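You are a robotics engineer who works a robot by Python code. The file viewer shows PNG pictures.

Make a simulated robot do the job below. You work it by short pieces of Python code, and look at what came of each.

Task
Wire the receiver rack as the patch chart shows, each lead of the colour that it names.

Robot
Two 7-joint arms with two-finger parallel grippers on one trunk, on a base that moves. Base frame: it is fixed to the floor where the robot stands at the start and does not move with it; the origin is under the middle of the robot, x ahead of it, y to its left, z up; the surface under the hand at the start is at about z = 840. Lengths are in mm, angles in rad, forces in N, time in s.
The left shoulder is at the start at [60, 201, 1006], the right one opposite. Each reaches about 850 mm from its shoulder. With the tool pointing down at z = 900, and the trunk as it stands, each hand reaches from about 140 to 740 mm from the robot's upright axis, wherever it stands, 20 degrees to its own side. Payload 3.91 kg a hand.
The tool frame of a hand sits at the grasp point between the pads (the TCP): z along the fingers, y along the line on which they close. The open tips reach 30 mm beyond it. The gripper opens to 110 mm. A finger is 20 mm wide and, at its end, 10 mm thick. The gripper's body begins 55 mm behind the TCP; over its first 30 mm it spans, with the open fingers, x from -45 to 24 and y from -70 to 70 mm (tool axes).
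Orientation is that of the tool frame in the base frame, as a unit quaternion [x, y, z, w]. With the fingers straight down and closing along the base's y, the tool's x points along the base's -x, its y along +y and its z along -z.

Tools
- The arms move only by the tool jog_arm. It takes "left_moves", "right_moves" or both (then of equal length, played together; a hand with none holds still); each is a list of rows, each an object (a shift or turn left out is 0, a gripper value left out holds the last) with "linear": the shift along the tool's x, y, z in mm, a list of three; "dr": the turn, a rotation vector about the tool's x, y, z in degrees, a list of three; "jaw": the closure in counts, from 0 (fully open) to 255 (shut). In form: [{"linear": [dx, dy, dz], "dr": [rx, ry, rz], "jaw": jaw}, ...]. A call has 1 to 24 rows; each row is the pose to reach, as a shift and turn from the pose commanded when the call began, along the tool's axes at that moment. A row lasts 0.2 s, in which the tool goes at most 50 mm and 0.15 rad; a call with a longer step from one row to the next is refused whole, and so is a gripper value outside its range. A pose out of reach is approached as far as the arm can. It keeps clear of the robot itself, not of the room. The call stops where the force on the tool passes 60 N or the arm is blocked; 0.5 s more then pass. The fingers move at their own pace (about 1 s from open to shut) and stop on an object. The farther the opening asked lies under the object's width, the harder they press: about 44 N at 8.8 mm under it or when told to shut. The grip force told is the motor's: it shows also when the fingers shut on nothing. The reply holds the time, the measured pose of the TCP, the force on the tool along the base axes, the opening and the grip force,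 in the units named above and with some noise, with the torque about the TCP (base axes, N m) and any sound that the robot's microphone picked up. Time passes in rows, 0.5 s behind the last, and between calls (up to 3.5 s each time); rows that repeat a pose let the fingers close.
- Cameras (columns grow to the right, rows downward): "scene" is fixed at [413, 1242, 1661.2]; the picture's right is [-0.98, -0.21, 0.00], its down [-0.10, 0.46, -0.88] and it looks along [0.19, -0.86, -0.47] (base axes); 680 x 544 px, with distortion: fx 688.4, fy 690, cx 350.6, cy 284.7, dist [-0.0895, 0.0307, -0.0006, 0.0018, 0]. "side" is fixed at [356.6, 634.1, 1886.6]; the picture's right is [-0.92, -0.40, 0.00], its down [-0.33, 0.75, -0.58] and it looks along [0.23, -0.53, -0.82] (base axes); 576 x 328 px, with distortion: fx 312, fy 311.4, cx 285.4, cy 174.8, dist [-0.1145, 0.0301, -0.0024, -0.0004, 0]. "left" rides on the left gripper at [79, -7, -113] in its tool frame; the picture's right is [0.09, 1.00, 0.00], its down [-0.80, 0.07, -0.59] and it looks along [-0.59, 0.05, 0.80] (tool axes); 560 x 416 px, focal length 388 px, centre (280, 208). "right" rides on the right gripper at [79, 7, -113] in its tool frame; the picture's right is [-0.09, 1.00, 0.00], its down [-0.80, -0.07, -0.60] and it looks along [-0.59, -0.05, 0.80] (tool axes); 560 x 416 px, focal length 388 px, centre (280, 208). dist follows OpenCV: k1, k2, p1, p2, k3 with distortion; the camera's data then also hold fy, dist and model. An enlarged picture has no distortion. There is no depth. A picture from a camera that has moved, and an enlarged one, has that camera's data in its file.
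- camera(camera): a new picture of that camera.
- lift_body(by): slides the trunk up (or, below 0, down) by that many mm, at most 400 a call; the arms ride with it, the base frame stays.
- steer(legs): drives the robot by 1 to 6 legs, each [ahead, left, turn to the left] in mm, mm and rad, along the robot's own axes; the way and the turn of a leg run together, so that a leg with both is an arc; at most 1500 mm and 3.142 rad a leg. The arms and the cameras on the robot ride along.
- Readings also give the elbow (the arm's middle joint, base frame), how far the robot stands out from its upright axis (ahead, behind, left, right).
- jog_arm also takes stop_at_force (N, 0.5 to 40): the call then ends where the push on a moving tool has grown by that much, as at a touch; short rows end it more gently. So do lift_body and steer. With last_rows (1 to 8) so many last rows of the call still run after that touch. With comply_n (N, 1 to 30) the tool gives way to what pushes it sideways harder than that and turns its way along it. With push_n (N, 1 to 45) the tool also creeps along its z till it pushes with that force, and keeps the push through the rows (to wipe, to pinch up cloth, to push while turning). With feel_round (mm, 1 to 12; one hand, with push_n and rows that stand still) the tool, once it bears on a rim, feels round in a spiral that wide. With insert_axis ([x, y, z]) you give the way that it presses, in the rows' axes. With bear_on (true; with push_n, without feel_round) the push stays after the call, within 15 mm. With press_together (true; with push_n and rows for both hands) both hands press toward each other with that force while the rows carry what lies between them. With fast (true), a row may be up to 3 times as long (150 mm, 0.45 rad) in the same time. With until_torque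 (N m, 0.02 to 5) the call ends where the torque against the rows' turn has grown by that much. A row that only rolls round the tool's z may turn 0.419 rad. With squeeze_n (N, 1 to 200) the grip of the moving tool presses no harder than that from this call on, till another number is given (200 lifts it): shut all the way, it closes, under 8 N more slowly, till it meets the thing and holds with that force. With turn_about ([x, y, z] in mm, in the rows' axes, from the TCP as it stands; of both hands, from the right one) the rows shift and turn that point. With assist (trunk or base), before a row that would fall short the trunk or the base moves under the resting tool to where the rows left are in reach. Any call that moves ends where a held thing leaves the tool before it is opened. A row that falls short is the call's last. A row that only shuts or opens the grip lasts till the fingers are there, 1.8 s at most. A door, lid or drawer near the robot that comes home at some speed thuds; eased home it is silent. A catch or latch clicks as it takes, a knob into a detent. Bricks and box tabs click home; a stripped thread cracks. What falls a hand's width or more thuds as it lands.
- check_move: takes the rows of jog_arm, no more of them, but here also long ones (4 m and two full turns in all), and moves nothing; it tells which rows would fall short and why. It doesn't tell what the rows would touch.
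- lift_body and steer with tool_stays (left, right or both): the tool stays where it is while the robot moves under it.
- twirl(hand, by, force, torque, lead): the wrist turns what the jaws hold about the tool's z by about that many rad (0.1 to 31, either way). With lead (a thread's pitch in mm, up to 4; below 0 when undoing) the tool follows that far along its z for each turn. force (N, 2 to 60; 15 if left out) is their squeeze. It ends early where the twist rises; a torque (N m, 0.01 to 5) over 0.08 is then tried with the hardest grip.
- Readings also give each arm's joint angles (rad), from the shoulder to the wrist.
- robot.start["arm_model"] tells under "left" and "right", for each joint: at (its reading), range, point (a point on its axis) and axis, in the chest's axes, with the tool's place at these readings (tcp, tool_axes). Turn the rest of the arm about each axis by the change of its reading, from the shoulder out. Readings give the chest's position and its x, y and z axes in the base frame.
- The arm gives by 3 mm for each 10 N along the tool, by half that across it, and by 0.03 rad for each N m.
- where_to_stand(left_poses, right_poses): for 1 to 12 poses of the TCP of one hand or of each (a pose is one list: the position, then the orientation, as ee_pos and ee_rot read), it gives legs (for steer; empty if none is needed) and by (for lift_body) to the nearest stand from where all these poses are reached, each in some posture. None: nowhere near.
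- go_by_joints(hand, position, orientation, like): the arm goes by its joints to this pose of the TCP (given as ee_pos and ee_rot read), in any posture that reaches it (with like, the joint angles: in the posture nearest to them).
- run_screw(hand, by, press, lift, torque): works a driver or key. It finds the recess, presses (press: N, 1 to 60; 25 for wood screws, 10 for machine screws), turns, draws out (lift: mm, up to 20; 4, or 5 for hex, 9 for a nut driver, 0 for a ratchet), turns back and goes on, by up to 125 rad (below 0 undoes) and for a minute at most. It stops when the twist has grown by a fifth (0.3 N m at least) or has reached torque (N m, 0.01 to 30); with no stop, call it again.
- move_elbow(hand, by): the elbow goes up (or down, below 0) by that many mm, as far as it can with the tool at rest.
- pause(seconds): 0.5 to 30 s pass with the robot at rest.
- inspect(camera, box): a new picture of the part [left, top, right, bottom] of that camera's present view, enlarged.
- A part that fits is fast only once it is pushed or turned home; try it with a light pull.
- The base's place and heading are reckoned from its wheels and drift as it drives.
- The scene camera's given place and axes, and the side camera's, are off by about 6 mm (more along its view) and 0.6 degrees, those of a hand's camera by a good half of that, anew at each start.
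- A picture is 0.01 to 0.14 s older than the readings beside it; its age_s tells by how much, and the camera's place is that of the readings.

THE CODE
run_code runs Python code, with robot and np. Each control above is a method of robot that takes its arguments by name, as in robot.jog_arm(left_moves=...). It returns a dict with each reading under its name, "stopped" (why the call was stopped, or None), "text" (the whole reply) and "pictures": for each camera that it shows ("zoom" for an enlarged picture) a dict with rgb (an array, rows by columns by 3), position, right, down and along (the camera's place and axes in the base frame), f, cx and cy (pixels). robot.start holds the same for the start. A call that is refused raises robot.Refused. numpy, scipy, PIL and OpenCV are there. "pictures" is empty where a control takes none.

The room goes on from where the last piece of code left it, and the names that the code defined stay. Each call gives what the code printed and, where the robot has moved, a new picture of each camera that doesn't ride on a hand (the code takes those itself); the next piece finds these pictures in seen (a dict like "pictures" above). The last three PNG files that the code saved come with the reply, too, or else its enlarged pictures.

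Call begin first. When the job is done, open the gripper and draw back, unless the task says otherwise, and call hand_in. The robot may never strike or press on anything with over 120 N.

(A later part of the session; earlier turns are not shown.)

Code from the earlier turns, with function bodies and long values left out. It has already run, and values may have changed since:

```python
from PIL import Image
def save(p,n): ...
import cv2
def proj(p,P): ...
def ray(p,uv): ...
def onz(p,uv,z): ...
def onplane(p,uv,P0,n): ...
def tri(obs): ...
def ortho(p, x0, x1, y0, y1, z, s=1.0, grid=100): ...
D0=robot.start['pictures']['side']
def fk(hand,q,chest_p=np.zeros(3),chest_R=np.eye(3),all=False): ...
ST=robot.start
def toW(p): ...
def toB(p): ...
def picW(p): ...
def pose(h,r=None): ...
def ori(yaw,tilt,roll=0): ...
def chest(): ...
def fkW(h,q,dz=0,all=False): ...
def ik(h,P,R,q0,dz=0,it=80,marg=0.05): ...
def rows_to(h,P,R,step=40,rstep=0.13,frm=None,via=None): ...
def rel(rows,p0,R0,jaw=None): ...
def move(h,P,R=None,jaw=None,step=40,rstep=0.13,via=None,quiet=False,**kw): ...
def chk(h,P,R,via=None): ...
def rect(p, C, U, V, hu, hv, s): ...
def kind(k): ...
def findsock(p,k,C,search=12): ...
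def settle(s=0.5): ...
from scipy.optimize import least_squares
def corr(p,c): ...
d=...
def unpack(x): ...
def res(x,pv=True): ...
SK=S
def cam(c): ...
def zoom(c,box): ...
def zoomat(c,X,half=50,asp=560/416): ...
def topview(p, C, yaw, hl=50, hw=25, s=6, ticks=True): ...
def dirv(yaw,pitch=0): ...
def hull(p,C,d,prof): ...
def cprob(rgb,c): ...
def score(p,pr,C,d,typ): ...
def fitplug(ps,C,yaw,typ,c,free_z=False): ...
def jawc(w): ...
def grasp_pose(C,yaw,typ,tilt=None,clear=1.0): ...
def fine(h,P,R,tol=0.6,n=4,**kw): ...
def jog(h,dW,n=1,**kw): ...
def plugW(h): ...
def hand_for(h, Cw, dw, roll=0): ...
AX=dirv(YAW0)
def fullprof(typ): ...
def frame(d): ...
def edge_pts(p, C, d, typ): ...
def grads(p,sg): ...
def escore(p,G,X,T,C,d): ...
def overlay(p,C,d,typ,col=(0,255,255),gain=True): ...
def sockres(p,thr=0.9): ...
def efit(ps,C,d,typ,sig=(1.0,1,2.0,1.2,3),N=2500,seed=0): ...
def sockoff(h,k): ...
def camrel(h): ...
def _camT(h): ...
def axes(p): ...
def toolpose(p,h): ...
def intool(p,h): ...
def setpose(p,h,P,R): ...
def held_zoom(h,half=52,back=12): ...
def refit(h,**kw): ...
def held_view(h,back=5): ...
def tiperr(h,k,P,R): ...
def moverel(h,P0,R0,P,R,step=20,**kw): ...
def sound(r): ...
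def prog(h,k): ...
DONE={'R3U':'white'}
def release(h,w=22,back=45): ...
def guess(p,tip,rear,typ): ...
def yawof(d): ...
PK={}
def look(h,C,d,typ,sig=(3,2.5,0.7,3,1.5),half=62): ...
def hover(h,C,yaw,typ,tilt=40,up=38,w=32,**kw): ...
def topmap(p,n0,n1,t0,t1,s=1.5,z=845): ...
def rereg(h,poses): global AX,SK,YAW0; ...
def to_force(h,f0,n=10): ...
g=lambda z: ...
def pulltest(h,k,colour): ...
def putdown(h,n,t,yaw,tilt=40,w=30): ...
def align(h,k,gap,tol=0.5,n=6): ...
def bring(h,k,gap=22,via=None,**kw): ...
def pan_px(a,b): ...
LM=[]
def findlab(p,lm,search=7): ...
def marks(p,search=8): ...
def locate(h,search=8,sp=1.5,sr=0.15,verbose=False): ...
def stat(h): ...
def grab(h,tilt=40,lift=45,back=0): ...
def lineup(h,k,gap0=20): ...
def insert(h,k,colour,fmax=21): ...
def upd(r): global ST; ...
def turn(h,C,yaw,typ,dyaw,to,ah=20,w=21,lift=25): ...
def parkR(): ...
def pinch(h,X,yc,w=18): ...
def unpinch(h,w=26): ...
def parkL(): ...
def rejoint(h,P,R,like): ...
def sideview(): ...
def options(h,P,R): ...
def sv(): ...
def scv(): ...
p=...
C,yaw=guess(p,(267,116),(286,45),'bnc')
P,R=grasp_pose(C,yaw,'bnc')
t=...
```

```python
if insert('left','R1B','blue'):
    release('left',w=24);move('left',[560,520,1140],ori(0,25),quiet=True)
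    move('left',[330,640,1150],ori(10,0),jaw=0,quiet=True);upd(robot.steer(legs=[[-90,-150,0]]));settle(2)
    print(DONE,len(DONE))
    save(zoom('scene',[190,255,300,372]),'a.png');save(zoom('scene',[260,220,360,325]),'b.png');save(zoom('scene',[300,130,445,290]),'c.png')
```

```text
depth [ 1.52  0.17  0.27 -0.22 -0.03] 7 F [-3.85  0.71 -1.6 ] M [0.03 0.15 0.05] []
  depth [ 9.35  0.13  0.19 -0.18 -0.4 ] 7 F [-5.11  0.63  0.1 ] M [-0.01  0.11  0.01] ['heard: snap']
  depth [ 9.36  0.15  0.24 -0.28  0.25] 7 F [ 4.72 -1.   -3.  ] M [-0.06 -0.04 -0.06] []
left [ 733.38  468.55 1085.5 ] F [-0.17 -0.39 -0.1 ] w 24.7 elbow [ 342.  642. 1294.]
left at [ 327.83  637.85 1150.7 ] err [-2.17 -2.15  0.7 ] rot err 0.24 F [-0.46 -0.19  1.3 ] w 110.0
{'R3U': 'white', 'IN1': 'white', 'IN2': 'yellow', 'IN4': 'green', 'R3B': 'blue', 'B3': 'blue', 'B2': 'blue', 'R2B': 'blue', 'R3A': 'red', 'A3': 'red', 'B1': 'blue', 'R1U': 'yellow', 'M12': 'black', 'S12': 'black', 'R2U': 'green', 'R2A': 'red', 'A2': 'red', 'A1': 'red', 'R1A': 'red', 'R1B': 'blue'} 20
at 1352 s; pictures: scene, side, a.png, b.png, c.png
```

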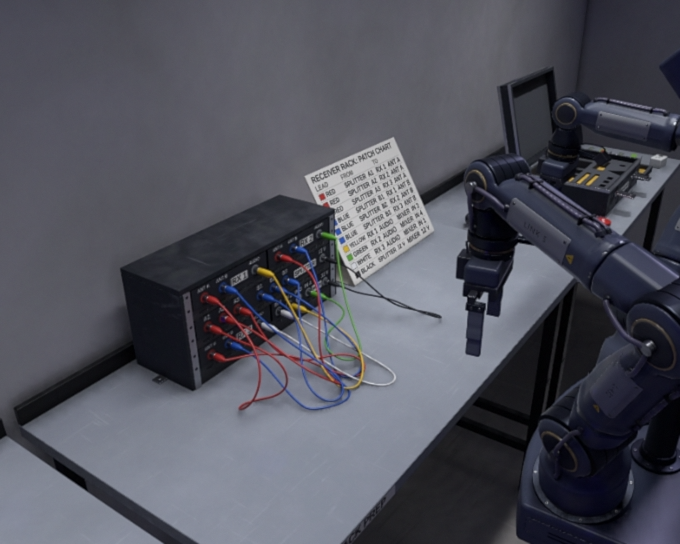

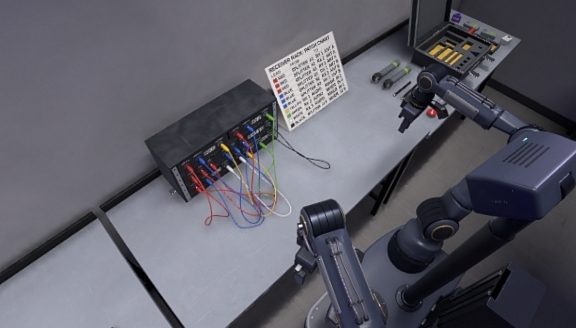

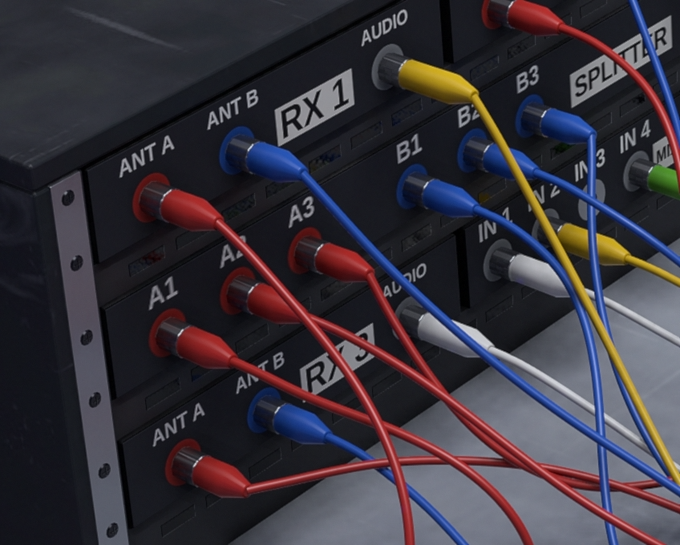

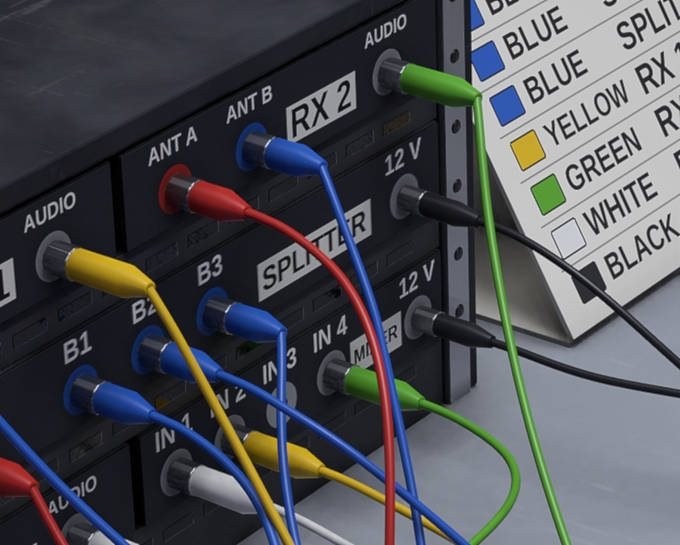

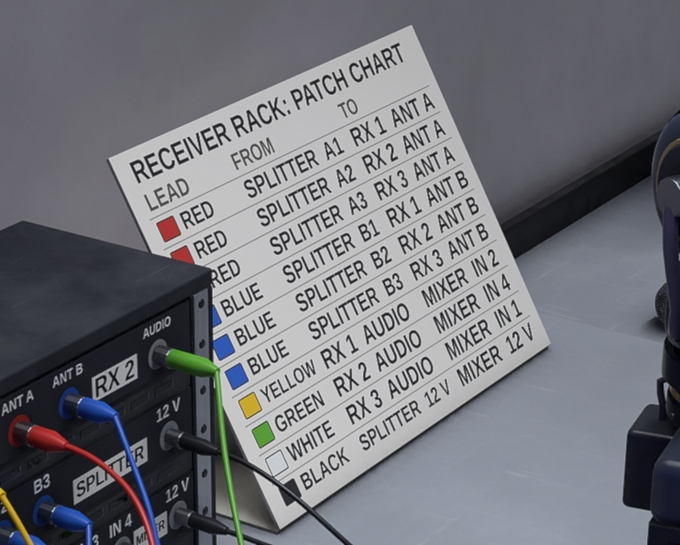

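```python
jog('right',[0,0,0],jaw=0,hold=1);settle(5)
zc=zoom('scene',[300,130,445,290])
H=cv2.getPerspectiveTransform(np.float32([(108,158),(412,26),(549,345),(280,530)]),np.float32([(0,0),(560,0),(560,440),(0,440)]))
Image.fromarray(cv2.warpPerspective(zc['rgb'],H,(560,440),flags=cv2.INTER_CUBIC)).save('a.png')
# scene camera registered on the panel's labels, then each plug fitted along its socket's axis
typ={'red':'bnc','blue':'bnc','black':'dc','white':'jack','green':'jack','yellow':'jack'};out={};ims=[]
for box,ks in[([190,255,300,372],['R1A','R1B','R1U','A1','A2','A3','B1','R3A','R3B','R3U']),([260,220,360,325],['R2A','R2B','R2U','B2','B3','S12','IN1','IN2','IN4','M12'])]:
    z=zoom('scene',box);ob=[(d[2],d[0]) for lm in LM if (d:=findlab(z,lm,14)) and d[1]>0.8];X=np.array([o[0] for o in ob]);U=np.array([o[1] for o in ob])
    s=least_squares(lambda x:np.r_[((proj(corr(z,x),X)-U)/0.4).ravel(),x[:3]/8,x[3:]/0.7],np.zeros(6),loss='soft_l1');q=corr(z,s.x);G=grads(q,1.0);im=q['rgb'].copy()
    for k in ks:
        t=typ[DONE[k]];E=edge_pts(q,SK[k],AX,t);gs=np.arange(-3,12,0.25);v=[escore(q,G,*E,SK[k]-g*AX,AX) for g in gs];out[k]=float(gs[int(np.argmax(v))])
        for u,w in proj(q,SK[k]+E[0][::2]@frame(AX).T):cv2.circle(im,(int(u*16),int(w*16)),6,(0,255,255),-1,cv2.LINE_AA,4)
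    ims.append(im);print(len(ob),'labels')
print('gap to panel, mm',out);Image.fromarray(np.hstack(ims)).save('b.png')
now=cam('side')['rgb'];Image.fromarray(np.hstack([cv2.resize(x[0:150,250:540],None,fx=2,fy=2) for x in(D0['rgb'],now)])).save('c.png')
print(ST['left_grip_width'],ST['right_grip_width'])
```

```text
14 labels
12 labels
gap to panel, mm {'R1A': 0.25, 'R1B': 0.25, 'R1U': 0.0, 'A1': 0.5, 'A2': -0.5, 'A3': 0.5, 'B1': 0.25, 'R3A': 0.75, 'R3B': 0.5, 'R3U': -0.25, 'R2A': 0.25, 'R2B': 0.75, 'R2U': -0.75, 'B2': 0.75, 'B3': 0.5, 'S12': 0.5, 'IN1': 0.0, 'IN2': 0.5, 'IN4': 0.25, 'M12': 0.5}
110.0 109.9
at 1359 s; pictures: scene, side, a.png, b.png, c.png
```

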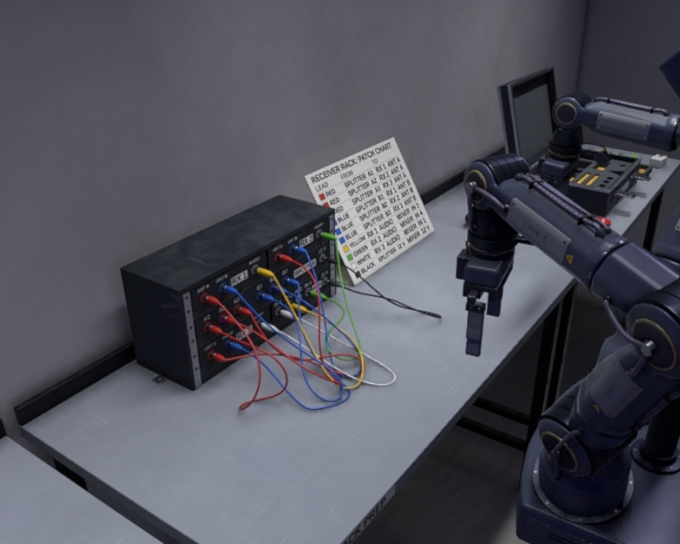

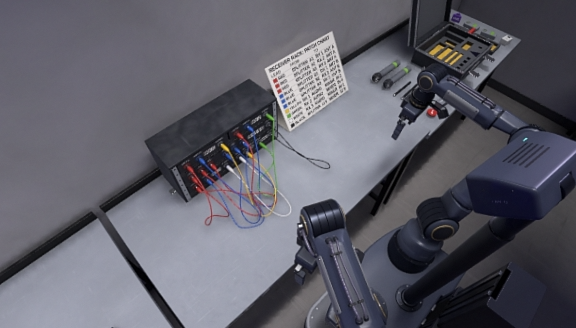

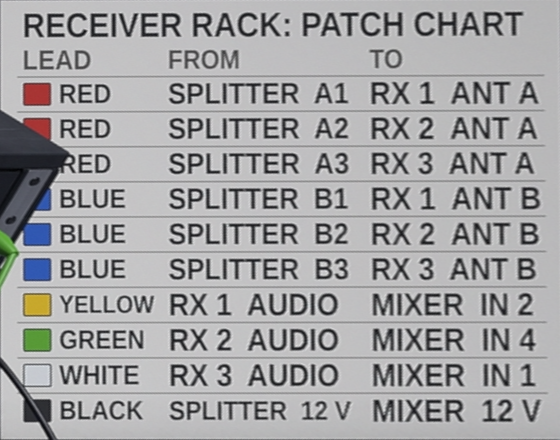

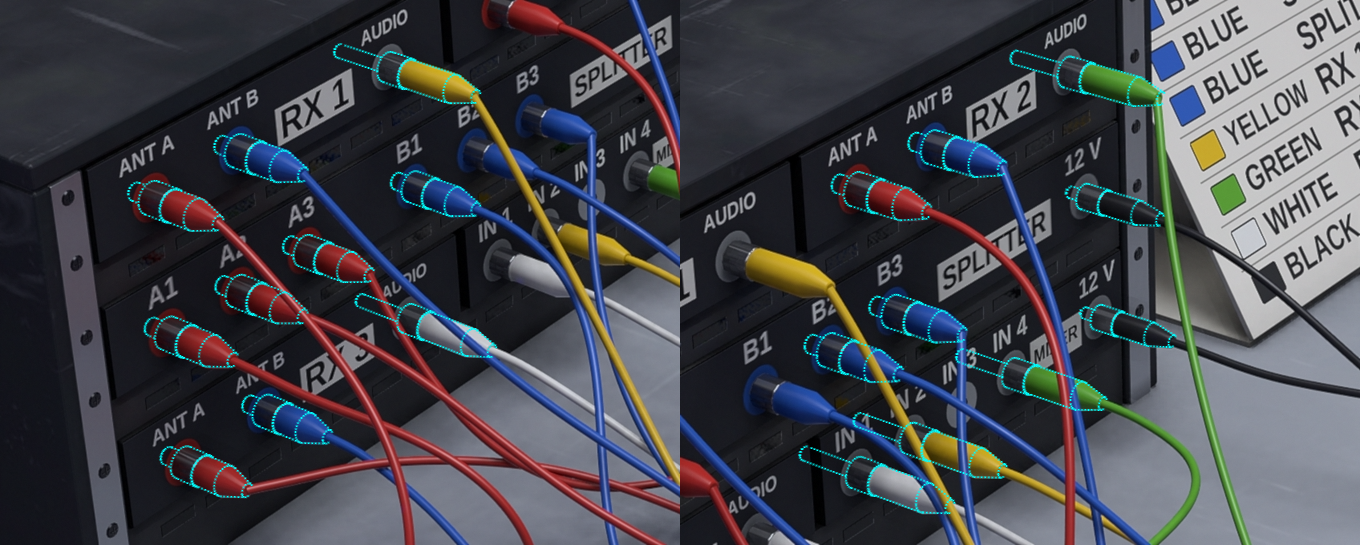

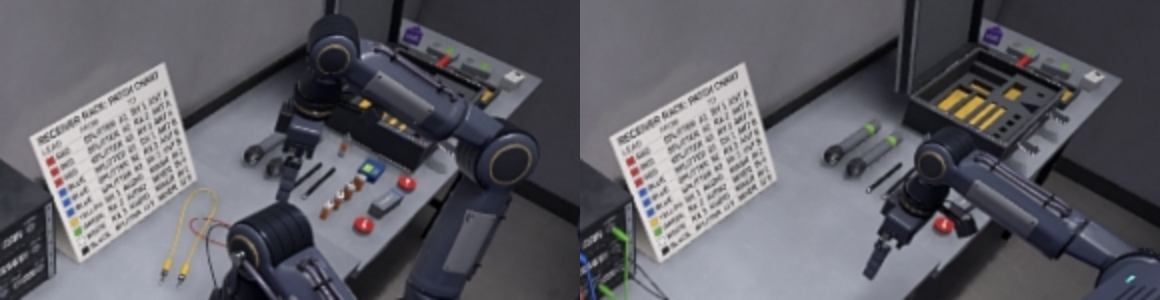

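Request:
hand_in()

```text
Handed in.
```

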